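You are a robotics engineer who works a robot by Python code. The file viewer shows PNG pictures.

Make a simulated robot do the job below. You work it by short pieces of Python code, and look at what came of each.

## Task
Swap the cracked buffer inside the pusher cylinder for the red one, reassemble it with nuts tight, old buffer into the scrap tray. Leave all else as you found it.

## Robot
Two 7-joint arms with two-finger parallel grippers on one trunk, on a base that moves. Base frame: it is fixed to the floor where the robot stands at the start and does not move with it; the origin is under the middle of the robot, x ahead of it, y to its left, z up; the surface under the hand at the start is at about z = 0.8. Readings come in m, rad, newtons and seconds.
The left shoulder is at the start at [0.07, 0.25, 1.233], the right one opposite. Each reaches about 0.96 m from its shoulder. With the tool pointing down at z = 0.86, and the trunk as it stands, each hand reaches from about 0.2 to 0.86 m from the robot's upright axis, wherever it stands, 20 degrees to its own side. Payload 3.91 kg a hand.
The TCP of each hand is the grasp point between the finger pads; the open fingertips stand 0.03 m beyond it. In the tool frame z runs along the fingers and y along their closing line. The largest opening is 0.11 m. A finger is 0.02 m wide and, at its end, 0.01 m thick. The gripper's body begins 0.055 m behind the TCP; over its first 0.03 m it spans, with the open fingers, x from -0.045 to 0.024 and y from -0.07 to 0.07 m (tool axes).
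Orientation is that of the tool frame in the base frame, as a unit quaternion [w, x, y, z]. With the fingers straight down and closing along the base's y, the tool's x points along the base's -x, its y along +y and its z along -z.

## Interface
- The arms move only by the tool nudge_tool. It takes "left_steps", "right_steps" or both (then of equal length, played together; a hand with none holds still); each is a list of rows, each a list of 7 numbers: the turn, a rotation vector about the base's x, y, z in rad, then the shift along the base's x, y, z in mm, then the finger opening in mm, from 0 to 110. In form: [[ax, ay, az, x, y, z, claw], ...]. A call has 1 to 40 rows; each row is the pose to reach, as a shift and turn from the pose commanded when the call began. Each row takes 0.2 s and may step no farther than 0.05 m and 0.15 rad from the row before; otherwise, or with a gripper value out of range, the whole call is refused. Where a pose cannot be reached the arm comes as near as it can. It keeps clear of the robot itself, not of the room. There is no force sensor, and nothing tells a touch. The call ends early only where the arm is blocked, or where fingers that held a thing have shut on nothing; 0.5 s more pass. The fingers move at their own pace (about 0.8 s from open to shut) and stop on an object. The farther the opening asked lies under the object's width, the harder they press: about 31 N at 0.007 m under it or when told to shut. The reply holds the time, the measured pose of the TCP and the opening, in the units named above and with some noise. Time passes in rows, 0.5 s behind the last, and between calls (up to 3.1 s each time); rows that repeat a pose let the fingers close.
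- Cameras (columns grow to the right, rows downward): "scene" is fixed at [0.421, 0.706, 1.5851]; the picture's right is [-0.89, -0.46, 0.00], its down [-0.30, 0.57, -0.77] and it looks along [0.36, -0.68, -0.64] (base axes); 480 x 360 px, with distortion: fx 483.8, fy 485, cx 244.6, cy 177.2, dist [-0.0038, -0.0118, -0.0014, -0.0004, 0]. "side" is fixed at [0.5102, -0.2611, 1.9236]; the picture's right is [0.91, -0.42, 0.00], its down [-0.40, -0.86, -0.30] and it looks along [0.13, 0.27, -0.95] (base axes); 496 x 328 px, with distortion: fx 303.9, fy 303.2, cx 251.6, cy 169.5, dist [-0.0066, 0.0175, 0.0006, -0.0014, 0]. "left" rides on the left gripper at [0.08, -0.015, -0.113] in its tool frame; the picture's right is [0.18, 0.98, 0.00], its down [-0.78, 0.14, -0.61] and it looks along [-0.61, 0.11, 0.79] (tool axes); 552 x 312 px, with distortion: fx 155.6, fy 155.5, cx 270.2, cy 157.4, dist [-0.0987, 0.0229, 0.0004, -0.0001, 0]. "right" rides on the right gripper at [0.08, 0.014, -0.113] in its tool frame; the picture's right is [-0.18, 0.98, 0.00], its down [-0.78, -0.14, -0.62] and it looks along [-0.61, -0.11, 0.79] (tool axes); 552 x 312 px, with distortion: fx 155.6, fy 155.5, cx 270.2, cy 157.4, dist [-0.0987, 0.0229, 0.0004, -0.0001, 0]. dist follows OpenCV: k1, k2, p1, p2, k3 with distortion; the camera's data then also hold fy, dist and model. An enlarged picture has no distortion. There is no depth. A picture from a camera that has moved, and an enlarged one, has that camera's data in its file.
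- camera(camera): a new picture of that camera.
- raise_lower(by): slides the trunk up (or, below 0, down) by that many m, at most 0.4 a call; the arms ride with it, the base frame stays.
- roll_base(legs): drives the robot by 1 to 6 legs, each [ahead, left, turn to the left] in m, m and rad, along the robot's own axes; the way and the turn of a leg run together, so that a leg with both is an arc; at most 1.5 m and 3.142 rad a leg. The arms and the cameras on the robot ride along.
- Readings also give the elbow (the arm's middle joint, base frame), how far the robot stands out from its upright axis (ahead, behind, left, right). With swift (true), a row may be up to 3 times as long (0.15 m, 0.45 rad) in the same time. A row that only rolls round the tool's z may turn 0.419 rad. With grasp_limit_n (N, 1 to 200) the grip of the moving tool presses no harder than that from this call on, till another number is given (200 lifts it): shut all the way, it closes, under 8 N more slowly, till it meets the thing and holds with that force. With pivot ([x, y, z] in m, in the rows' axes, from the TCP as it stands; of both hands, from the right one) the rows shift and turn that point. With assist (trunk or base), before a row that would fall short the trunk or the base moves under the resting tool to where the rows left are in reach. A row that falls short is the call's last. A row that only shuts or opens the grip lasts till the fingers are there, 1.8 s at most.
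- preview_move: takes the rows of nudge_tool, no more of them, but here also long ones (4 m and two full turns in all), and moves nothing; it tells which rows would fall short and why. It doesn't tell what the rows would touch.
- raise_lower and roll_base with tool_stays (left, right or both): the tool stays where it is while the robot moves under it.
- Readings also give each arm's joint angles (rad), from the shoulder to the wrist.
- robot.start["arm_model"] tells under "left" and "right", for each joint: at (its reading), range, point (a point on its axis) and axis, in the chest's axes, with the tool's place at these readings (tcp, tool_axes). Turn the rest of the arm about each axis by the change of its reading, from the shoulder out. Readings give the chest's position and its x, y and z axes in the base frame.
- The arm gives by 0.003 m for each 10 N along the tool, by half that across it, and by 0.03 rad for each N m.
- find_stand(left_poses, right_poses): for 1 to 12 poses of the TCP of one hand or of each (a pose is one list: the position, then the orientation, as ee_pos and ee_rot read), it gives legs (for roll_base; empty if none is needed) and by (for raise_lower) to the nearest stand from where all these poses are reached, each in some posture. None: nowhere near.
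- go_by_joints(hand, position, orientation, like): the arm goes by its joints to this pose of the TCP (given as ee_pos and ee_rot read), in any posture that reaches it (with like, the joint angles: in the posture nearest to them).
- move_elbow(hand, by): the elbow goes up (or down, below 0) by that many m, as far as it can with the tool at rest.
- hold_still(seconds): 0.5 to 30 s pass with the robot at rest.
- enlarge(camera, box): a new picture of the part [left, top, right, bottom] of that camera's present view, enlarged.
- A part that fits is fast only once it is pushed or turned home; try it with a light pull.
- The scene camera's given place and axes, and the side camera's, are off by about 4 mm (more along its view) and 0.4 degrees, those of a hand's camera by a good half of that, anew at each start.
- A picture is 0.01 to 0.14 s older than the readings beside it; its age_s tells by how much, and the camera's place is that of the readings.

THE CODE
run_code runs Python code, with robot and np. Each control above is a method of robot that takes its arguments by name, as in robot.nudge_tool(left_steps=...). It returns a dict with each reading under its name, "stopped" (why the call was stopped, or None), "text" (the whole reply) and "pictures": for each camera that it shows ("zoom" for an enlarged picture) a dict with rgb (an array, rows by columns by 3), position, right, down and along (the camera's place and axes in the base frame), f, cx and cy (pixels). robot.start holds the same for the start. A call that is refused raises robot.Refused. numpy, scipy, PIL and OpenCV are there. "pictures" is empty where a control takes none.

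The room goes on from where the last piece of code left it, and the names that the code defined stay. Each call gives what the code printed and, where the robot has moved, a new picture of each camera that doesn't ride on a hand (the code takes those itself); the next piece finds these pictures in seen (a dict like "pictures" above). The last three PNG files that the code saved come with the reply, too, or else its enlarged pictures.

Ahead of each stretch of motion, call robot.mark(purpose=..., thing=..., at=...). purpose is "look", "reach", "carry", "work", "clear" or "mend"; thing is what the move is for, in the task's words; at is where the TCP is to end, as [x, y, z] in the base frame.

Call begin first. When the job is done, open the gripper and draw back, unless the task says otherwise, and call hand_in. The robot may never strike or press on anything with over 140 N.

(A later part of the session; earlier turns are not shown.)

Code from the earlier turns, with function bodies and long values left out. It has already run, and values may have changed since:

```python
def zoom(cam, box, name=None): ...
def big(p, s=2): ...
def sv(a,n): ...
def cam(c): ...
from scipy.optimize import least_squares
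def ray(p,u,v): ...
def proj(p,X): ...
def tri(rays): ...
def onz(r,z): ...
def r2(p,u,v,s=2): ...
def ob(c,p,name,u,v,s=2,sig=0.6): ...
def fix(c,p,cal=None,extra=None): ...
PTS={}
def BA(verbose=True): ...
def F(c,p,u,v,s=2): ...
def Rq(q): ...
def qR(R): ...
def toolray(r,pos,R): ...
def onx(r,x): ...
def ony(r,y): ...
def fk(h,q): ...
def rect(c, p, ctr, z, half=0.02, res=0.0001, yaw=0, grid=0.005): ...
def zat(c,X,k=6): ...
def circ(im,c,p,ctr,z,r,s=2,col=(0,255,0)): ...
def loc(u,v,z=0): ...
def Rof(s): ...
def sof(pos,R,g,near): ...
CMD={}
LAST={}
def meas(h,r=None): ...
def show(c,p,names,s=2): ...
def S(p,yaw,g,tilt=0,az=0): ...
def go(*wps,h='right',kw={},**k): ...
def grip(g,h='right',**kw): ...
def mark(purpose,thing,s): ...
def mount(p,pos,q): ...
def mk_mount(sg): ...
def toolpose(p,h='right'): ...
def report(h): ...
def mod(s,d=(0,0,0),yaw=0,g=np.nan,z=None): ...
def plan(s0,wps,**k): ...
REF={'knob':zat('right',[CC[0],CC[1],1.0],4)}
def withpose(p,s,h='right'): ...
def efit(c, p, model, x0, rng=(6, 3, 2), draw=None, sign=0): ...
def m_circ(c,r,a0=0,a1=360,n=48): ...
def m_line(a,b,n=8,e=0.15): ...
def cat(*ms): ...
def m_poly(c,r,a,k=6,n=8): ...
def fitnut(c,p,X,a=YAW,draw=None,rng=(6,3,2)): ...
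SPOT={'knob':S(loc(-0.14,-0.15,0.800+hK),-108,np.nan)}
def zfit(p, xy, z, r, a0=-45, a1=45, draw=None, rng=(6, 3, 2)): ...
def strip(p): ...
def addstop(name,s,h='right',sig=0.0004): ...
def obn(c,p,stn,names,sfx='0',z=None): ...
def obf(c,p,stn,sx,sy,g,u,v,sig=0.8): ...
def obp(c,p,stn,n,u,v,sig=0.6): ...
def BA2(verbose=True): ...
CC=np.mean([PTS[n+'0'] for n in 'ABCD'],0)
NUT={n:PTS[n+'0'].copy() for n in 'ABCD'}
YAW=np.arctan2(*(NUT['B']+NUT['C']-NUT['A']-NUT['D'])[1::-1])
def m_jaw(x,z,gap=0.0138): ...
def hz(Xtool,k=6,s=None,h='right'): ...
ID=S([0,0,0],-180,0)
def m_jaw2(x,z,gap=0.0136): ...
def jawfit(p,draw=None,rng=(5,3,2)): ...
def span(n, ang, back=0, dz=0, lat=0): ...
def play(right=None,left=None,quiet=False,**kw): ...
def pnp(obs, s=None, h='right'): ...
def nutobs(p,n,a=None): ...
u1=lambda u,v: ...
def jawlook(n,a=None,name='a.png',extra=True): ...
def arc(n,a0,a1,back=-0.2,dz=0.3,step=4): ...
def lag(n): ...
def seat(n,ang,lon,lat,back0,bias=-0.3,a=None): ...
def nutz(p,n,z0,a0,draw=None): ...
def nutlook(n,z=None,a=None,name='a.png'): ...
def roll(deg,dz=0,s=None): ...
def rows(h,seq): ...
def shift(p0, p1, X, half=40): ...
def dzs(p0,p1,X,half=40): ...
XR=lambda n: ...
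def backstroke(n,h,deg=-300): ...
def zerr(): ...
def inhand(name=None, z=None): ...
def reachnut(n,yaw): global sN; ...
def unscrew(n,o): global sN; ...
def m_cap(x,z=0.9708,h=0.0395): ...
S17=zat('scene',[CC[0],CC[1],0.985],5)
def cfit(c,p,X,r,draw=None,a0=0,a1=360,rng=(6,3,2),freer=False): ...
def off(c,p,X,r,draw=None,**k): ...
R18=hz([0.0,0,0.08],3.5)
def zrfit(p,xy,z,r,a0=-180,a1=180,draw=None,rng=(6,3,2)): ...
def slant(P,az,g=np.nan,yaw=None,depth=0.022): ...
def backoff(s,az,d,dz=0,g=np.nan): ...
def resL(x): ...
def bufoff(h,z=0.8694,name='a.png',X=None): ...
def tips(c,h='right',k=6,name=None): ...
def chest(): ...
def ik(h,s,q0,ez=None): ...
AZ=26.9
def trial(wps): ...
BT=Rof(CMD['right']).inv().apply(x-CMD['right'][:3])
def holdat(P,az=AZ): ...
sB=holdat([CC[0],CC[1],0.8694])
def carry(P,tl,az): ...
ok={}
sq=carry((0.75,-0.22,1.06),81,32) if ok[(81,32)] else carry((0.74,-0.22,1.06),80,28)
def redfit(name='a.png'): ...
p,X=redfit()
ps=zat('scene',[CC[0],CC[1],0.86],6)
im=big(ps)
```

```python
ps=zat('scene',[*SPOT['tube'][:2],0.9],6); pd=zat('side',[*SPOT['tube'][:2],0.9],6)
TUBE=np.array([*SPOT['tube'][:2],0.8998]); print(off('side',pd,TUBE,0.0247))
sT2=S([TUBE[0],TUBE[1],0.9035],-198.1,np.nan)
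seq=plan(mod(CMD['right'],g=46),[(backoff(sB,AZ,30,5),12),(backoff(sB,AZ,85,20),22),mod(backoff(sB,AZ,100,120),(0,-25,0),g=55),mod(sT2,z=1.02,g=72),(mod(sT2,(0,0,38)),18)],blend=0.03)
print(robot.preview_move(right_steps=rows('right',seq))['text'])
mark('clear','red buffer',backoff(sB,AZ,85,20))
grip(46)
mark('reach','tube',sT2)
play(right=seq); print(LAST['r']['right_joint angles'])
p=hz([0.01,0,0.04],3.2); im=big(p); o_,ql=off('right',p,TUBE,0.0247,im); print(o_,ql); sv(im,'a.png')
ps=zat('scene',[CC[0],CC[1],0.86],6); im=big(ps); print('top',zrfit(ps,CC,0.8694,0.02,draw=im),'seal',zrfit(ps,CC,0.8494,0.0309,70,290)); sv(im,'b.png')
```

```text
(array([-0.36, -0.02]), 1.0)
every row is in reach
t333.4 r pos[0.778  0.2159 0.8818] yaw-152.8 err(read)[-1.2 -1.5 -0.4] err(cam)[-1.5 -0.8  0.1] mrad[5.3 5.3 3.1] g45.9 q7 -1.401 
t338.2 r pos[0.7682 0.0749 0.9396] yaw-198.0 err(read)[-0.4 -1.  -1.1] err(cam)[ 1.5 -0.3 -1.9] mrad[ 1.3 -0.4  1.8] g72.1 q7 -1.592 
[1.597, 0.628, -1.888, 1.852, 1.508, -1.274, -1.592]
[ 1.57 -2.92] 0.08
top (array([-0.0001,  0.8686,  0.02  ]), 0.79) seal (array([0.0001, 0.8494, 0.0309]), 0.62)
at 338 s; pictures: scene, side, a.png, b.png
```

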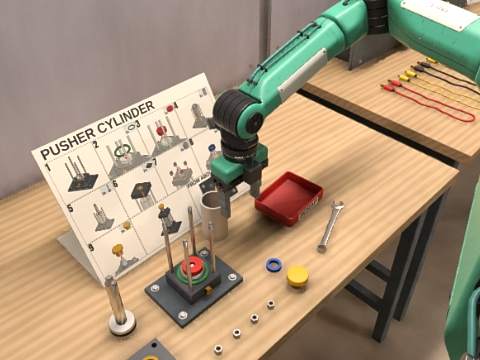

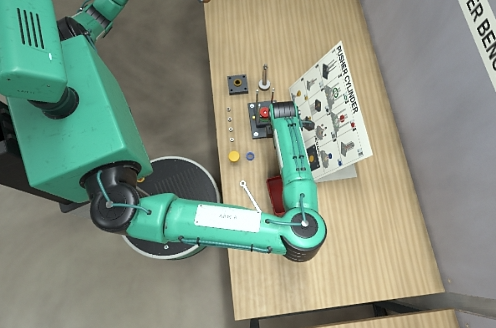

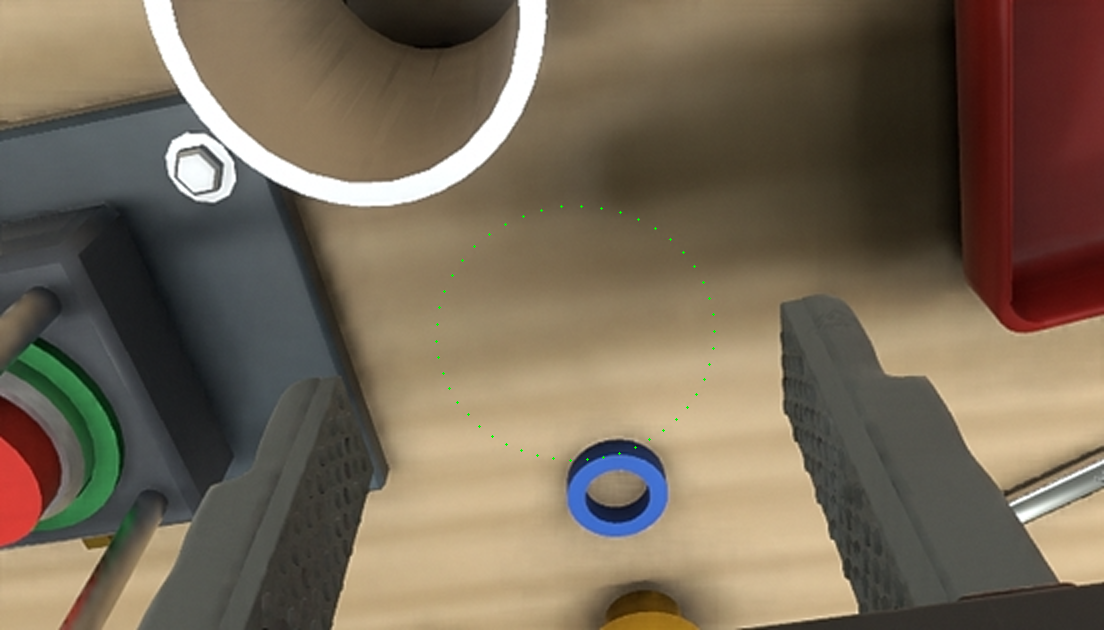

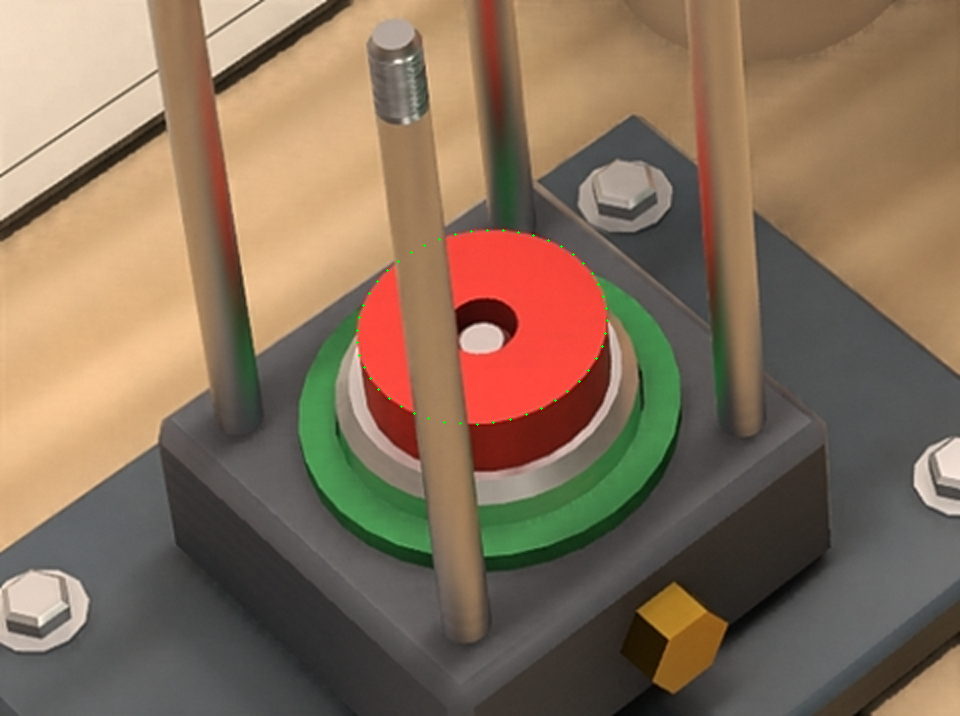

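```python
def boxpts(x,y,z,d=0.008):
    ax=[np.linspace(a,b,max(2,int(np.ceil((b-a)/d))+1)) for a,b in (x,y,z)]; G=np.stack(np.meshgrid(*ax,indexing='ij'),-1).reshape(-1,3)
    lo=np.array([x[0],y[0],z[0]]); hi=np.array([x[1],y[1],z[1]]); return G[(np.isclose(G,lo)|np.isclose(G,hi)).any(1)]
def handpts(g,h='right'):
    sg=1 if h=='right' else -1; w=g/2000; t=np.linspace(0,2*np.pi,24)
    parts={'body':boxpts((-.024,.024),(-max(.058,w+.017),max(.058,w+.017)),(-.11,-.054)),'box':boxpts((-.047,-.024),(-.02,.02),(-.135,-.066)),
     'camera':boxpts((.062,.108),tuple(sorted((-.006*sg,.036*sg))),(-.152,-.104)),'wrist':np.vstack([np.c_[.052*np.cos(t),.052*np.sin(t),0*t+z] for z in np.arange(-.24,-.10,.015)])}
    parts['fingers']=np.vstack([boxpts((-.01,.01),tuple(sorted((k*w,k*(w+th)))),z,0.005) for k in(1,-1) for th,z in ((.0105,(0,.03)),(.0155,(-.055,0)))])
    return parts
OBST={}   # name: (x, y, radius, top)
def clearance(seq,h='right',g=None,skip=(),s0=None):
    seq=[CMD[h] if s0 is None else s0]+list(seq); best={}
    for a,b in zip(seq[:-1],seq[1:]):
        for t in (0.25,0.5,0.75,1):
            s=a+(b-a)*t
            for pn,P in handpts(g if g is not None else s[6],h).items():
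                W=s[:3]+Rof(s).apply(P)
                ds={on:np.hypot(np.maximum(0,np.hypot(W[:,0]-x,W[:,1]-y)-r),np.maximum(0,W[:,2]-top)).min() for on,(x,y,r,top) in OBST.items() if on not in skip}
                u=(W[:,:2]-CC[:2])@[np.cos(YAW),np.sin(YAW)]; v=(W[:,:2]-CC[:2])@[-np.sin(YAW),np.cos(YAW)]
                k=np.clip(((u-.118)*.152+(W[:,2]-.8)*.27)/(.152**2+.27**2),0,1); ds['board']=np.sqrt((u-.118-.152*k)**2+(W[:,2]-.8-.27*k)**2+np.maximum(0,np.abs(v+.075)-.215)**2).min()
                for on,d in ds.items():
                    if on not in best or d<best[on][0]: best[on]=(d,pn)
    return {k:(round(float(v[0])*1000),v[1]) for k,v in best.items() if v[0]<0.03}
for n in 'ABCD': OBST['rod'+n]=(*NUT[n][:2],0.004,0.9815)
OBST.update(tube=(*TUBE[:2],0.0284,0.90),piston=(*SPOT['piston'][:2],0.01,0.95),knob=(*SPOT['knob'][:2],0.0215,0.832),cap=(*SPOT['cap'][:2],0.056,0.83))
print('replay',clearance(seq,s0=mod(sB,g=46)))
T0=onz(F('right',p,345,0),0.8998); 
ps=zat('scene',[0.82,0.088,0.88],6); im=big(ps)
c0=np.mean([onz(F('right',p,*uv),0.8998) for uv in [(170,0),(519,0)]],0); print(c0)
x,ql=efit('right',p,lambda x:cat(m_circ([x[0],x[1],0.8998],0.0247,80,240),m_circ([x[0],x[1],0.8998],0.0284,80,240)),least_squares(lambda c:[np.linalg.norm(onz(F('right',p,*uv),0.8998)[:2]-c)-0.0247 for uv in [(170,0),(519,0),(370,181),(235,128),(480,130)]],c0[:2]).x,rng=(3,2)); print(x,ql)
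TUBE=np.array([x[0],x[1],0.8998]); print('scene',off('scene',ps,TUBE,0.0247,im),zfit(ps,TUBE,0.8,0.0284,-60,60,draw=im)); sv(im,'a.png')
OBST['tube']=(*TUBE[:2],0.0284,0.90)
sT2=S([TUBE[0],TUBE[1],0.9035],-198.1,np.nan)
seq=plan(CMD['right'],[mod(sT2,(0,0,45)),(mod(sT2,(0,0,8)),10),(sT2,4)],v=15,blend=0.008); print(clearance(seq))
sv(big(cam('left')),'b.png')
```

```text
replay {'rodA': (3, 'fingers'), 'rodC': (3, 'fingers'), 'rodD': (9, 'body'), 'tube': (14, 'fingers')}
[0.8318 0.0761 0.8998]
[0.8308 0.0766] 0.76
scene (array([ 1.04, -0.73]), 0.67) (array([0.0005, 0.8012]), 0.5)
{'tube': (8, 'fingers')}
at 338 s; pictures: a.png, b.png
```

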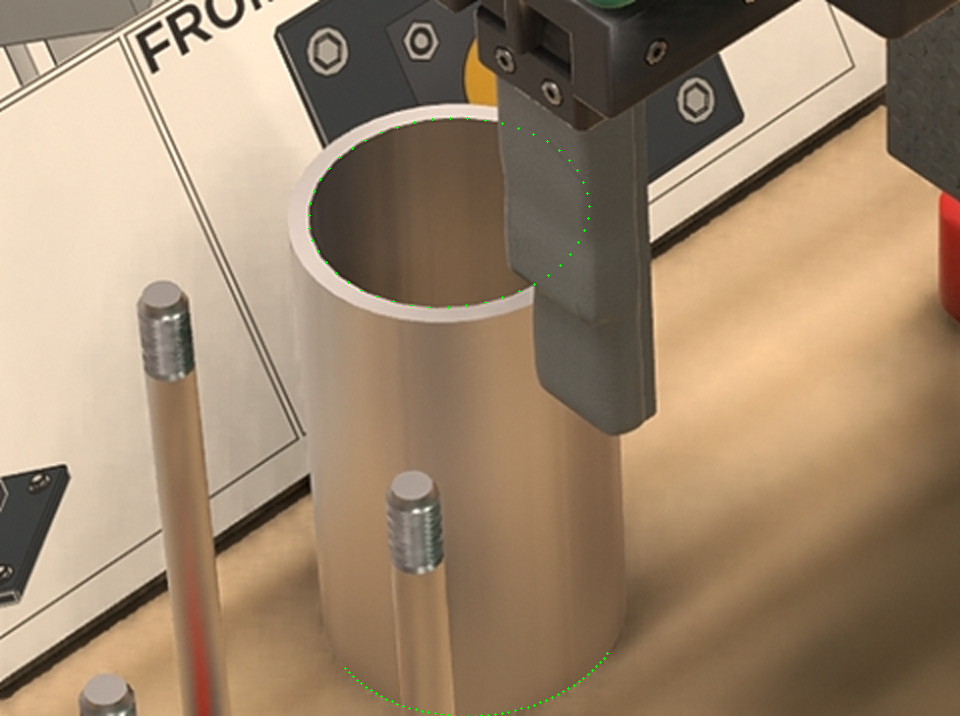

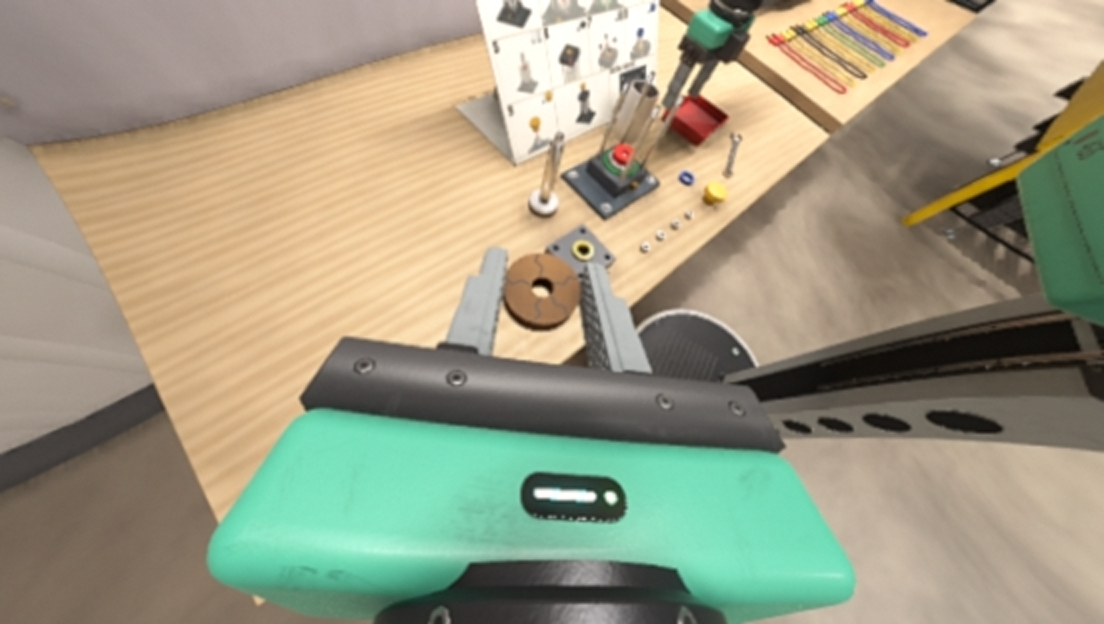

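```python
TUBE[:2]+=[0.0006,-0.0004]; sT2=S([TUBE[0],TUBE[1],0.9035],-198.1,np.nan)
mark('mend','tube: reach for it at its new place',sT2)
go(mod(sT2,(0,0,40)),v=16)
p=hz([0.01,0,0.04],3.2); im=big(p); o_,ql=off('right',p,TUBE,0.0247,im); print(o_,ql); sv(im,'a.png')
assert ql>0.6 and np.linalg.norm(o_)<3
sT2=mod(sT2,(o_[0]*0.6,o_[1]*0.6,0))
go((mod(sT2,(0,0,8)),10),(sT2,4))
grip(0)
def tubefit(name='a.png'):
    p=withpose(hz([0.01,0,0.02],3.2),ID); im=big(p)
    x,ql=efit('right',p,lambda x:cat(m_circ(x,0.0247),m_circ(x,0.0284)),[0,0,-0.004],draw=im)
    y,q2=efit('right',p,lambda y:m_circ([y[0],y[1],x[2]-0.1001],0.0284,-65,45),[0,0],draw=im)
    print('tube in hand: top',np.round(x*1000,2),ql,'bottom',np.round(y*1000,2),q2); sv(im,name); return x,y
xt,yt=tubefit()
q=withpose(REF['tube'],ID); x,ql=efit('right',q,lambda x:cat(m_circ(x,0.0247),m_circ(x,0.0284)),[0,0,-0.004]); print('ref',x*1000,efit('right',q,lambda y:m_circ([y[0],y[1],x[2]-0.1001],0.0284,-65,45),[0,0]))
```

```text
t339.7 r pos[0.8317 0.0757 0.9427] yaw-198.1 err(read)[-0.1 -1.3  0. ] err(cam)[ 0.3 -0.5 -0.8] mrad[-0.6 -0.9  5.9] g72.1 q7 -1.747 
[0.04 0.26] 0.73
t341.2 r pos[0.8307 0.0773 0.9032] yaw-198.2 err(read)[-1.5 -0.3 -1.4] err(cam)[-0.8  0.9 -0.3] mrad[-1.1  0.5  3.8] g72.1 q7 -1.745 
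t342.2 r pos[0.8308 0.0753 0.9028] yaw-198.1 err(read)[-1.4 -0.2 -1.3] err(cam)[-0.6 -1.  -0.7] mrad[-0.6 -1.3  0.5] g56.0 q7 -1.742 
tube in hand: top [ 1.08  0.03 -2.08] 0.92 bottom [1.13 0.28] 0.92
ref [-0.4097  0.0027 -3.9188] (array([-0.0004, -0.0004]), 0.92)
at 342 s; pictures: scene, side, a.png
```

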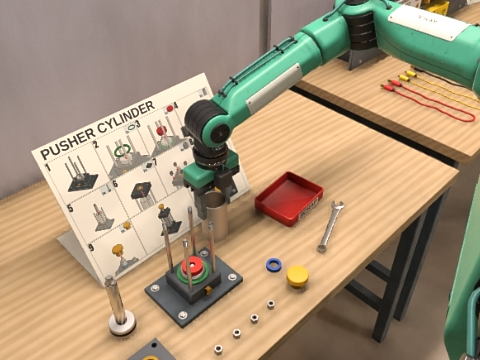

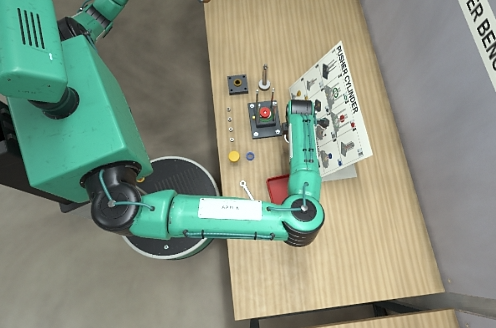

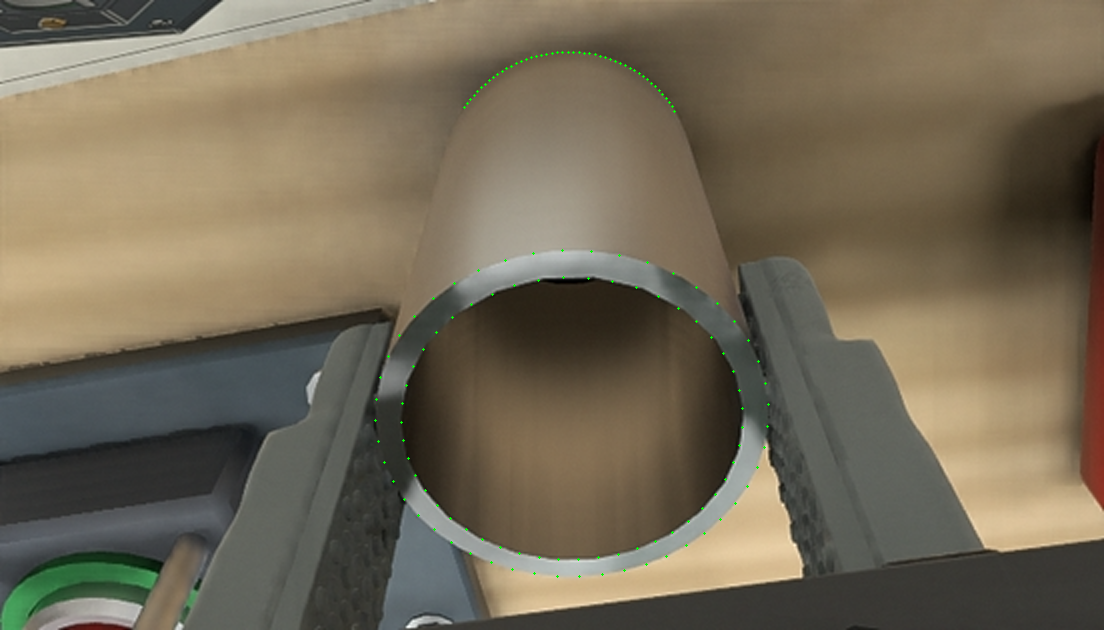

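```python
def W(s,dx,dy):   # hand-axes offset (x to the camera, y left) as a base offset, mm
    a=s[3]+np.pi; return np.array([dx*np.cos(a)-dy*np.sin(a),dx*np.sin(a)+dy*np.cos(a),0])
sT3=S([CC[0],CC[1],0.9525],-198.1,np.nan); sT3=mod(sT3,-W(sT3,0.6,0.1)+[0.4,0,0])
mark('carry','tube: back onto its spigot',sT3)
go((mod(sT2,(0,0,20)),14),mod(sT2,z=1.13),mod(sT3,z=1.13),(mod(sT3,z=1.095),14),blend=0.03)
xt,yt=tubefit()
s=CMD['right']; print('scene',zrfit(zat('scene',[CC[0],CC[1],1.0],6),CC,s[2]-0.103,0.0284,-80,80))
assert np.linalg.norm(yt)<0.003
go((mod(sT3,(0,0,35)),16),(mod(sT3,(0,0,12)),6))
xt,yt=tubefit()
p=hz([0.02,0,0.11],5); im=big(p); print('seal from hand',off('right',p,[CC[0],CC[1],0.8494],0.0309,im,a0=-80,a1=25),'tube bottom',off('right',p,[CC[0],CC[1],0.8612],0.0284,im,a0=-80,a1=25)); sv(im,'a.png')
ps=zat('scene',[CC[0],CC[1],0.86],6); im=big(ps); print('scene',zrfit(ps,CC,0.8612,0.0284,-80,80,draw=im)); sv(im,'b.png'); sv(big(zat('left',[CC[0],CC[1],0.87],6)),'c.png')
```

```text
t345.4 r pos[0.7952 0.2248 1.0926] yaw-198.1 err(read)[-0.4  1.2 -2.3] err(cam)[ 1.1  0.8 -2.4] mrad[-0.5 -1.1 -0.9] g56.0 q7 -1.524 
tube in hand: top [ 1.09  0.   -2.06] 0.88 bottom [1.29 0.3 ] 0.94
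scene (array([0.0022, 0.991 , 0.0285]), 0.83)
t348.1 r pos[0.7942 0.2233 0.9632] yaw-198.1 err(read)[-0.6 -0.9 -1.6] err(cam)[ 0.1 -0.7 -1.3] mrad[ 0.4  1.1 -1.3] g56.0 q7 -1.499 
tube in hand: top [ 1.07  0.01 -2.13] 0.91 bottom [1.3  0.32] 1.0
seal from hand (array([0.68, 0.08]), 0.81) tube bottom (array([0.76, 0.05]), 1.0)
scene (array([0.0005, 0.8572, 0.0268]), 0.42)
at 348 s; pictures: scene, side, a.png, b.png, c.png
```

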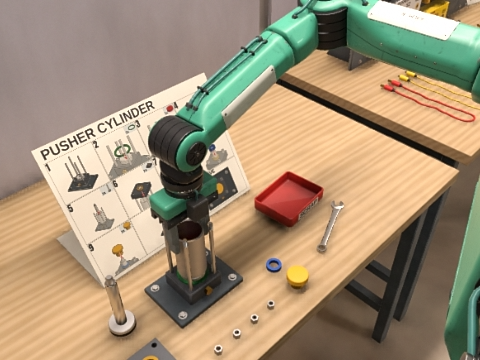

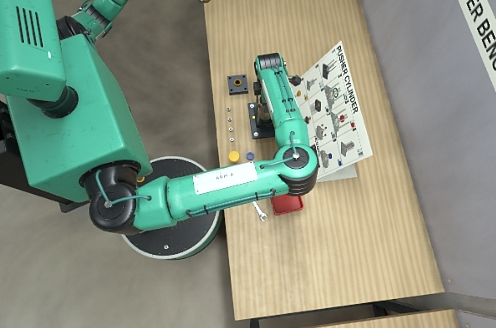

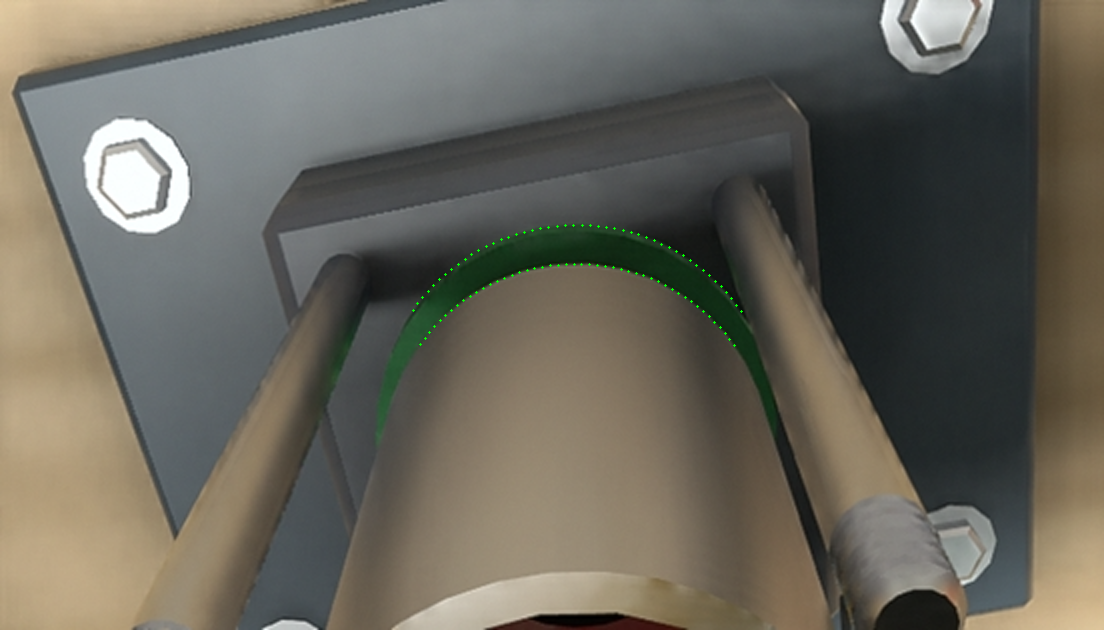

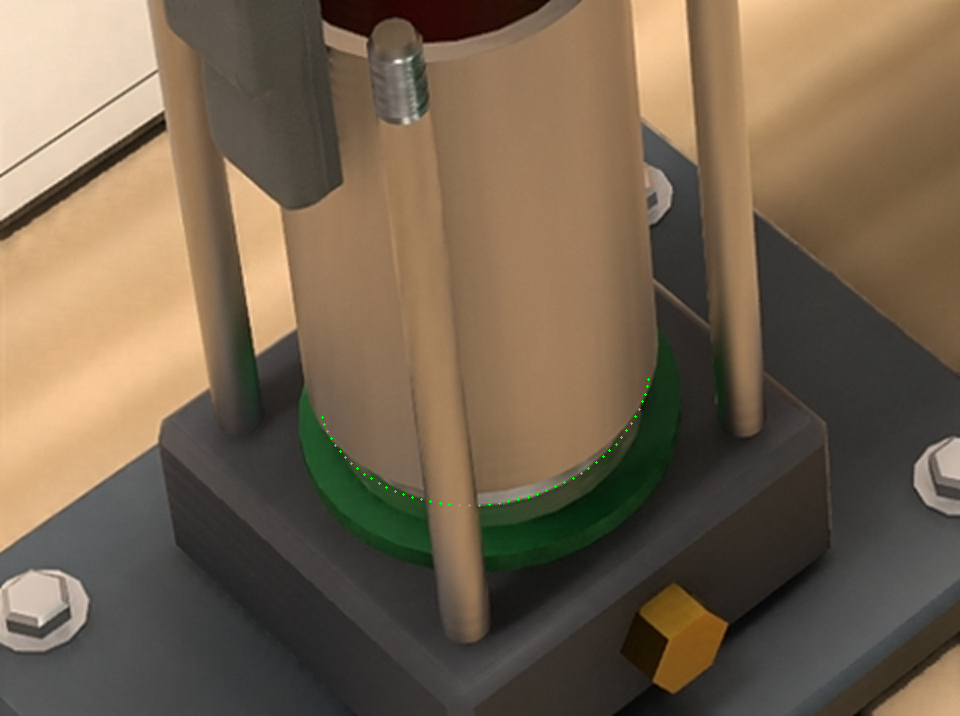

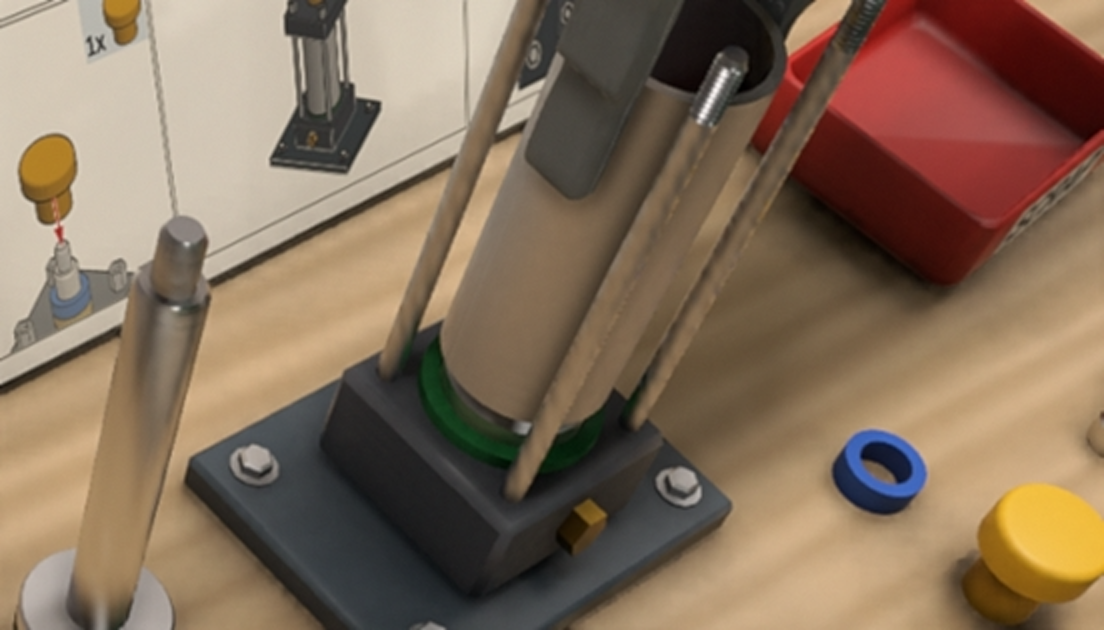

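```python
mark('work','tube: press it home',sT3)
go(mod(sT3,(-0.3,-0.1,-4)),v=3)
ps=zat('scene',[CC[0],CC[1],0.86],6); print('scene',zrfit(ps,CC,0.8492,0.0284,-80,80),'before',zrfit(REF['tubeS'],CC,0.8492,0.0284,-80,80)); sv(np.hstack([ps['rgb'],REF['tubeS']['rgb']]),'b.png')
xt,yt=tubefit()
```

```text
t349.4 r pos[0.7939 0.2254 0.951 ] yaw-198.2 err(read)[-0.9  0.9  3. ] err(cam)[0.2 1.4 2.5] mrad[-1.  -3.1  0.6] g56.0 q7 -1.497 
scene (array([0.0008, 0.8487, 0.0285]), 0.9) before (array([0.0003, 0.8492, 0.0284]), 0.9)
tube in hand: top [ 1.07  0.02 -2.17] 0.92 bottom [1.22 0.28] 1.0
at 349 s; pictures: scene, side, b.png, a.png
```

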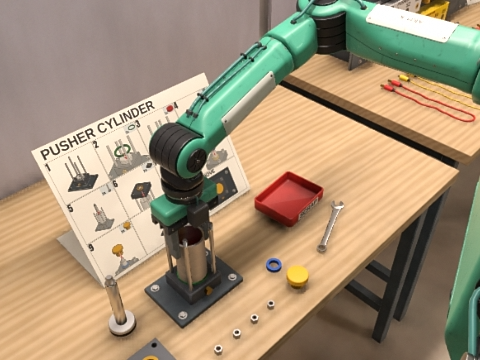

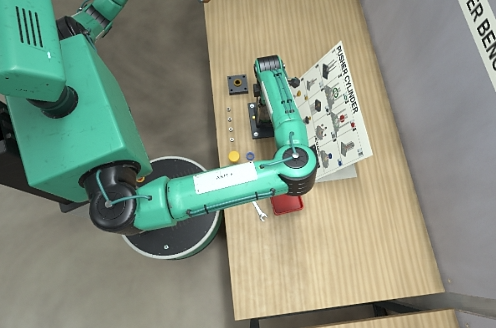

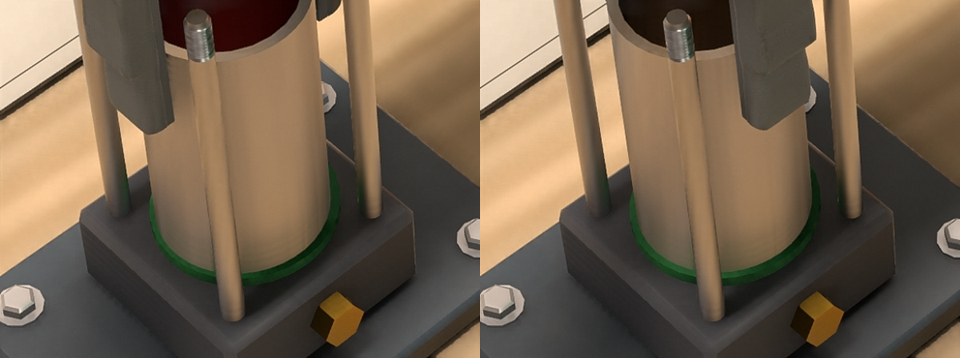

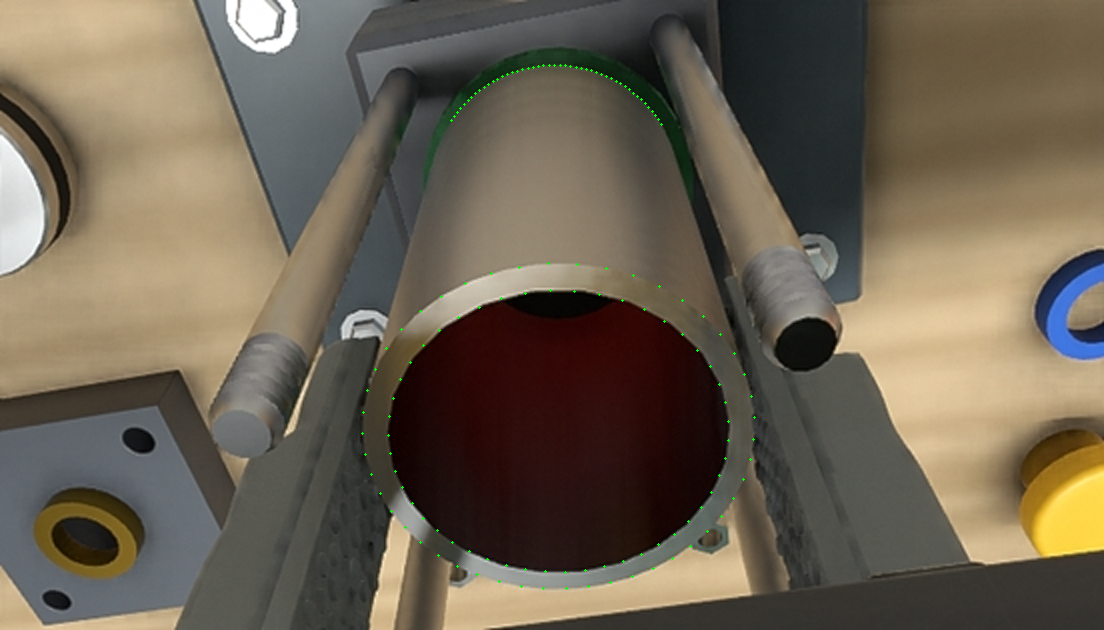

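```python
mark('clear','tube',mod(sT3,(0,0,70)))
play(right=[mod(sT3,(0,0,-1),g=0),mod(sT3,(0,0,-1),g=70)])
OBST['tube']=(*CC[:2],0.0284,0.95)
sP2=S(SPOT['piston'][:3]+[0,0,0.002],-198.1,np.nan)
c=CMD['right']
seq=plan(c,[(mod(c,(0,0,55)),22),mod(c,z=1.055,g=60),mod(sP2,z=1.05,g=36),(mod(sP2,(0,0,52)),16)],blend=0.03); print(clearance(seq))
mark('reach','piston rod',sP2)
play(right=seq)
PST=np.array([*SPOT['piston'][:2],0.9488])
p=hz([0.0,0,0.06],4); im=big(p); o_,ql=off('right',p,PST,0.0044,im); print('stub',o_,ql); sv(im,'a.png')
ps=zat('scene',PST-[0,0,.06],4); im=big(ps); print(off('scene',ps,PST,0.0044,im),zfit(ps,PST,0.803,0.0242,-60,60,draw=im)); sv(im,'b.png')
ps=zat('scene',[CC[0],CC[1],0.95],6); print('tube top',off('scene',ps,[CC[0],CC[1],0.9493],0.0247),'before',off('scene',S17,[CC[0],CC[1],0.9493],0.0247))
```

```text
t350.2 r pos[0.7942 0.2236 0.9514] yaw-198.0 err(read)[-1.9 -0.4 -1.5] err(cam)[ 0.1 -0.5 -0.1] mrad[ 1.3 -5.2  3.1] g69.9 q7 -1.501 
{'rodA': (15, 'fingers'), 'rodB': (16, 'fingers'), 'rodC': (16, 'fingers'), 'rodD': (15, 'fingers'), 'tube': (7, 'fingers'), 'piston': (13, 'fingers')}
t353.2 r pos[0.8618 0.3647 0.9887] yaw-198.2 err(read)[-1.3  1.  -1.9] err(cam)[ 0.4 -0.4 -1.2] mrad[-0.9 -3.6 -3.6] g34.9 q7 -1.686 
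stub [-1.03 -0.06] 0.9
(array([ 0.56, -0.42]), 0.79) (array([0.0001, 0.8038]), 1.0)
tube top (array([0.27, 0.68]), 0.94) before (array([0.04, 0.18]), 0.81)
at 353 s; pictures: scene, side, a.png, b.png
```

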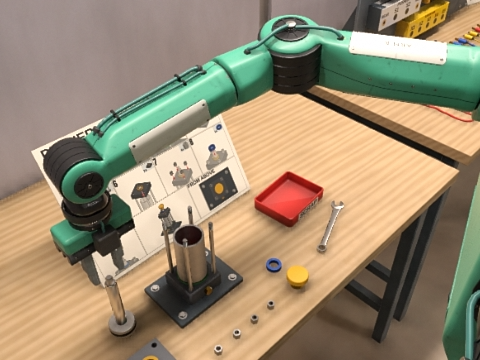

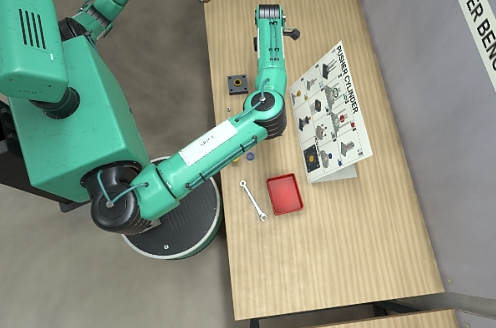

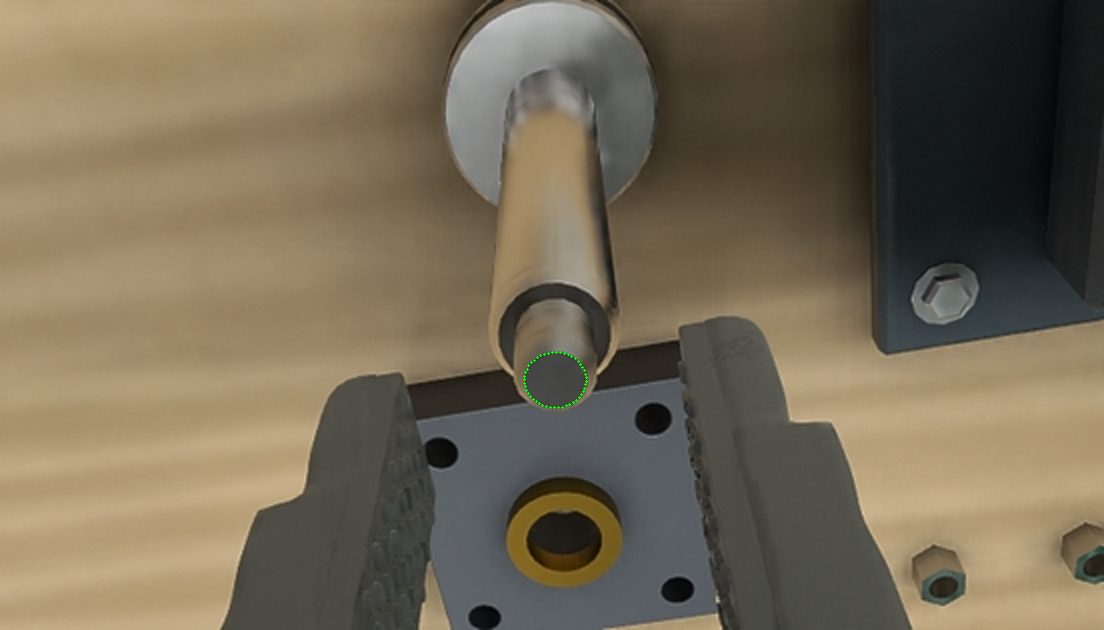

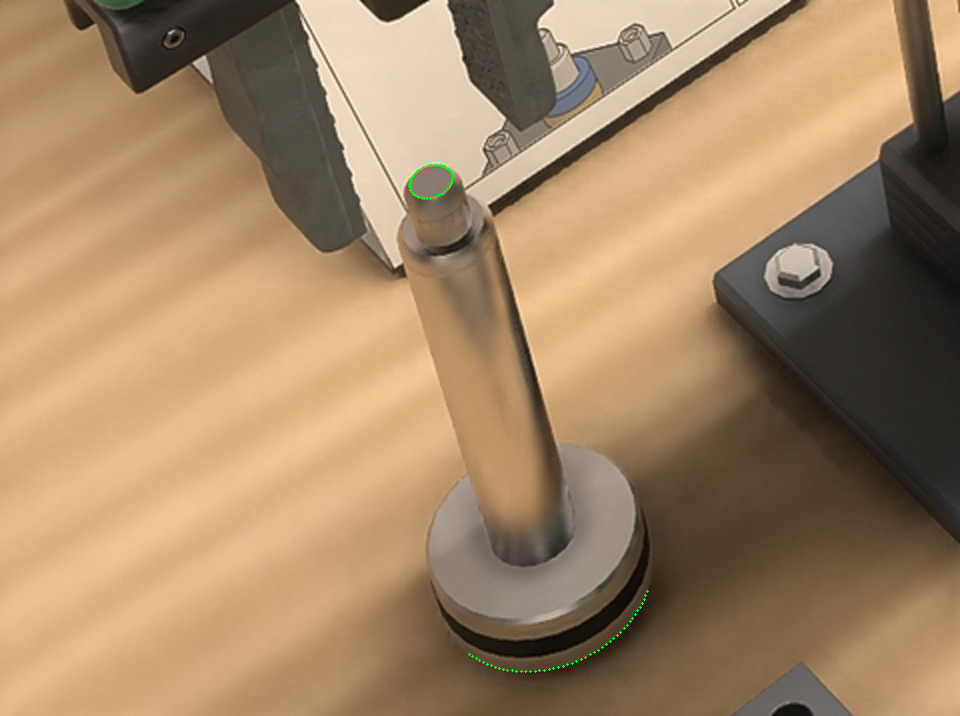

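```python
go((mod(sP2,(0,0,8)),14),(sP2,4))
p=hz([0.0,0,0.01],4); o_,ql=off('right',p,PST,0.0044); print('stub',o_,ql)
assert np.linalg.norm(o_)<3 and ql>0.4
grip(0)
def pistfit(name='a.png',p=None):
    p=withpose(hz([0.0,0,0.11],5) if p is None else p,ID); im=big(p)
    x,ql=efit('right',p,lambda x:m_circ([x[0],x[1],-0.1185],0.0244,60,130) if 0 else cat(m_circ([x[0],x[1],-0.1215],0.0246,-60,45),m_circ([x[0],x[1],-0.1282],0.0246,-60,45)),[0,0],draw=im,rng=(3,2))
    print('piston band in hand',np.round(x*1000,2),ql); sv(im,name); return x
pistfit(p=R18); xp=pistfit()
sP3=S([CC[0]+0.0003,CC[1]+0.0005,1.0070],-198.1,np.nan)
mark('carry','piston: back into the tube',sP3)
go((mod(sP2,(0,0,20)),14),mod(sP2,z=1.16),mod(sP3,z=1.16),(mod(sP3,z=1.115),12),(mod(sP3,z=1.095),5),blend=0.028)
xp=pistfit()
ps=zat('scene',[CC[0],CC[1],0.96],6); im=big(ps); zb=CMD['right'][2]-0.1291; print('band',zb,zrfit(ps,CC,zb,0.0246,-88,88,draw=im),'tube',zrfit(ps,CC,0.9493,0.0284,-88,88,draw=im)); sv(im,'b.png')
p=hz([0.0,0,0.13],5); im=big(p); print('from hand: tube',off('right',p,[CC[0],CC[1],0.9493],0.0284,im,a0=-90,a1=35),'band',off('right',p,[CC[0],CC[1],CMD['right'][2]-0.1282],0.0246,im,a0=-80,a1=25,rng=(3,2))); sv(im,'a.png'); sv(big(zat('left',[CC[0],CC[1],0.955],6)),'c.png')
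```

```text
t354.6 r pos[0.861  0.3647 0.936 ] yaw-198.2 err(read)[ 0.1 -0.2 -2.5] err(cam)[-0.5 -0.3 -1.9] mrad[-1.5 -1.8 -2.3] g34.9 q7 -1.698 
stub [-1.36 -0.2 ] 0.48
t355.2 r pos[0.8617 0.3662 0.9356] yaw-198.2 err(read)[ 0.5 -0.5 -2.4] err(cam)[ 0.3  1.1 -2.3] mrad[-2.3 -2.5 -3.5] g19.5 q7 -1.696 
piston band in hand [ 0.95 -0.34] 0.73
piston band in hand [-0.2 -0.2] 0.48
t359.3 r pos[0.7946 0.2246 1.0932] yaw-198.2 err(read)[-0.3  1.1 -0.5] err(cam)[-0.   0.1 -1.8] mrad[-1.2 -1.4 -0.4] g19.5 q7 -1.52 
piston band in hand [-0.12 -0.11] 0.48
band 0.9659 (array([0.0004, 0.9666, 0.0246]), 0.98) tube (array([0.0006, 0.9491, 0.0286]), 0.79)
from hand: tube (array([-0.03,  0.4 ]), 0.92) band (array([0.06, 0.5 ]), 0.88)
at 359 s; pictures: scene, side, b.png, a.png, c.png
```

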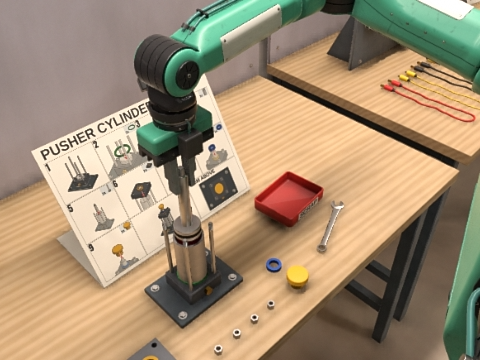

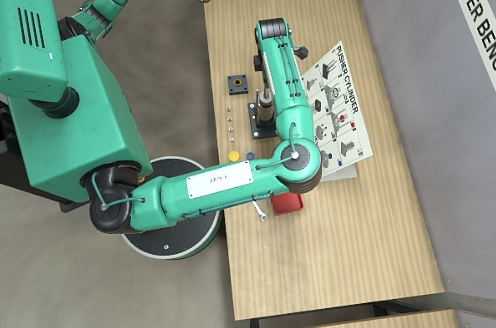

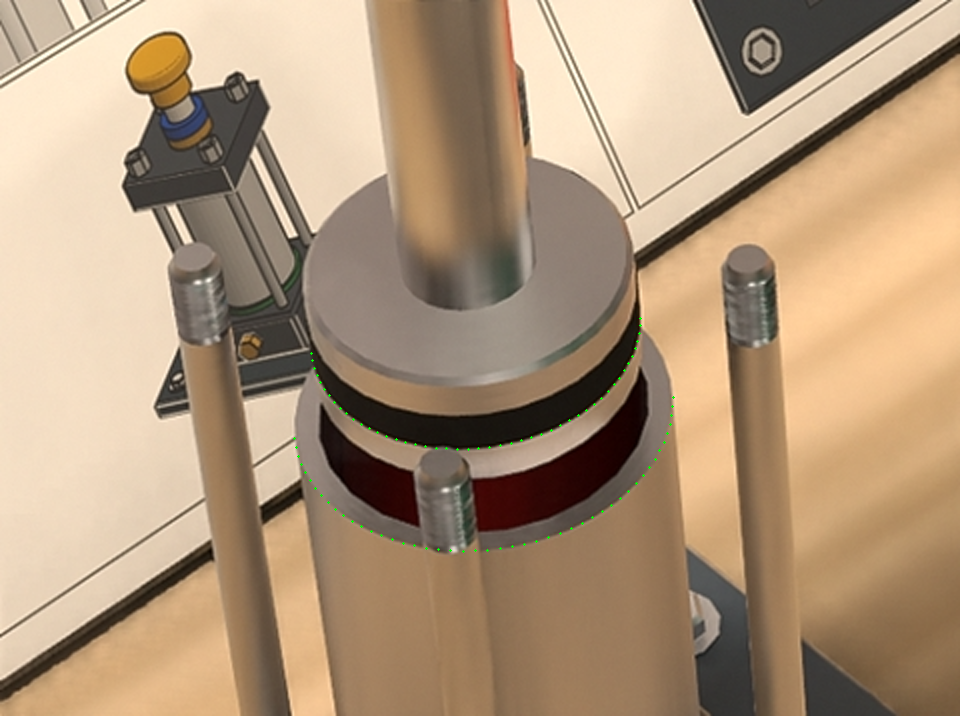

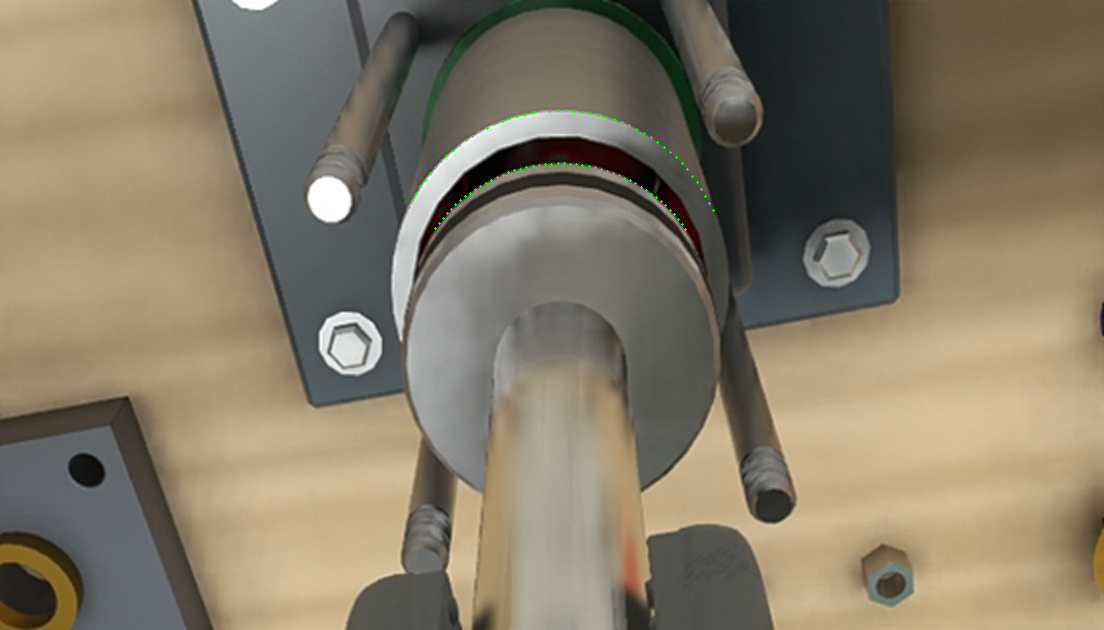

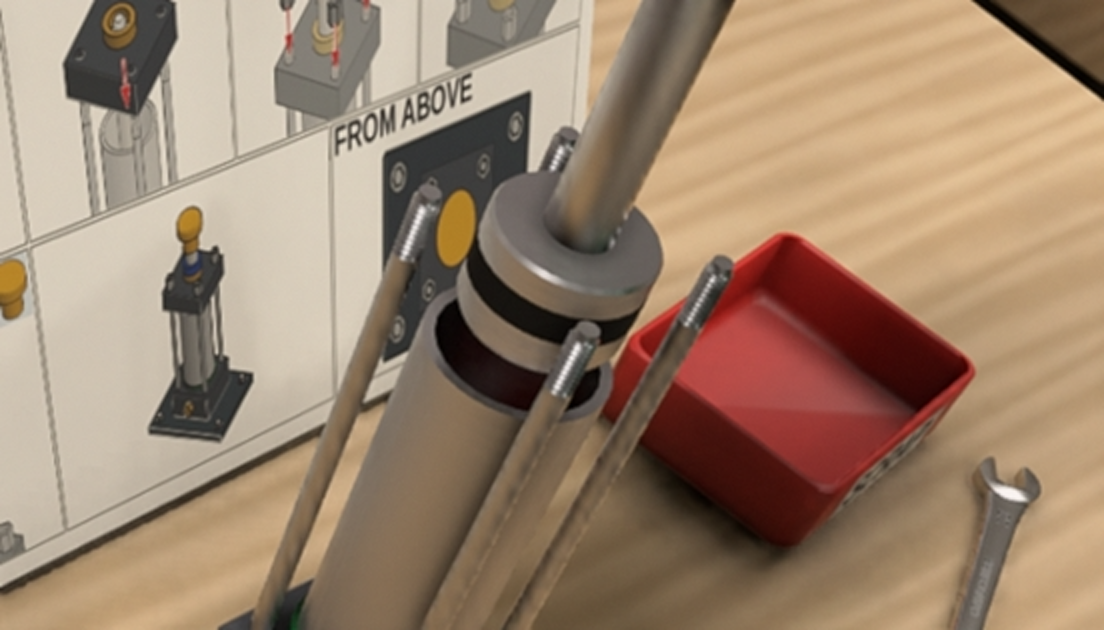

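```python
go(mod(sP3,z=1.081),v=3); print(zerr())
assert zerr()<1.5
go((mod(sP3,(0,0,10)),12),(mod(sP3,(0,0,-1.5)),3))
ps=zat('scene',[CC[0],CC[1],0.985],5); sv(big(ps),'a.png')
p=hz([0.0,0,0.01],4); print('stub',off('right',p,[CC[0],CC[1],1.0186],0.0044))
```

```text
t360.7 r pos[0.7938 0.2247 1.0806] yaw-198.2 err(read)[-1.6 -0.5 -0.6] err(cam)[-0.8  0.2 -0.4] mrad[-2.1 -3.8 -3. ] g19.5 q7 -1.513 
-0.4816173938144708
t363.0 r pos[0.7951 0.2248 1.0044] yaw-198.1 err(read)[-0.3 -0.4 -1.4] err(cam)[ 0.6  0.3 -1.1] mrad[-0.9  0.5  1.6] g19.5 q7 -1.504 
stub (array([-0.17,  0.65]), 0.77)
at 363 s; pictures: scene, side, a.png
```

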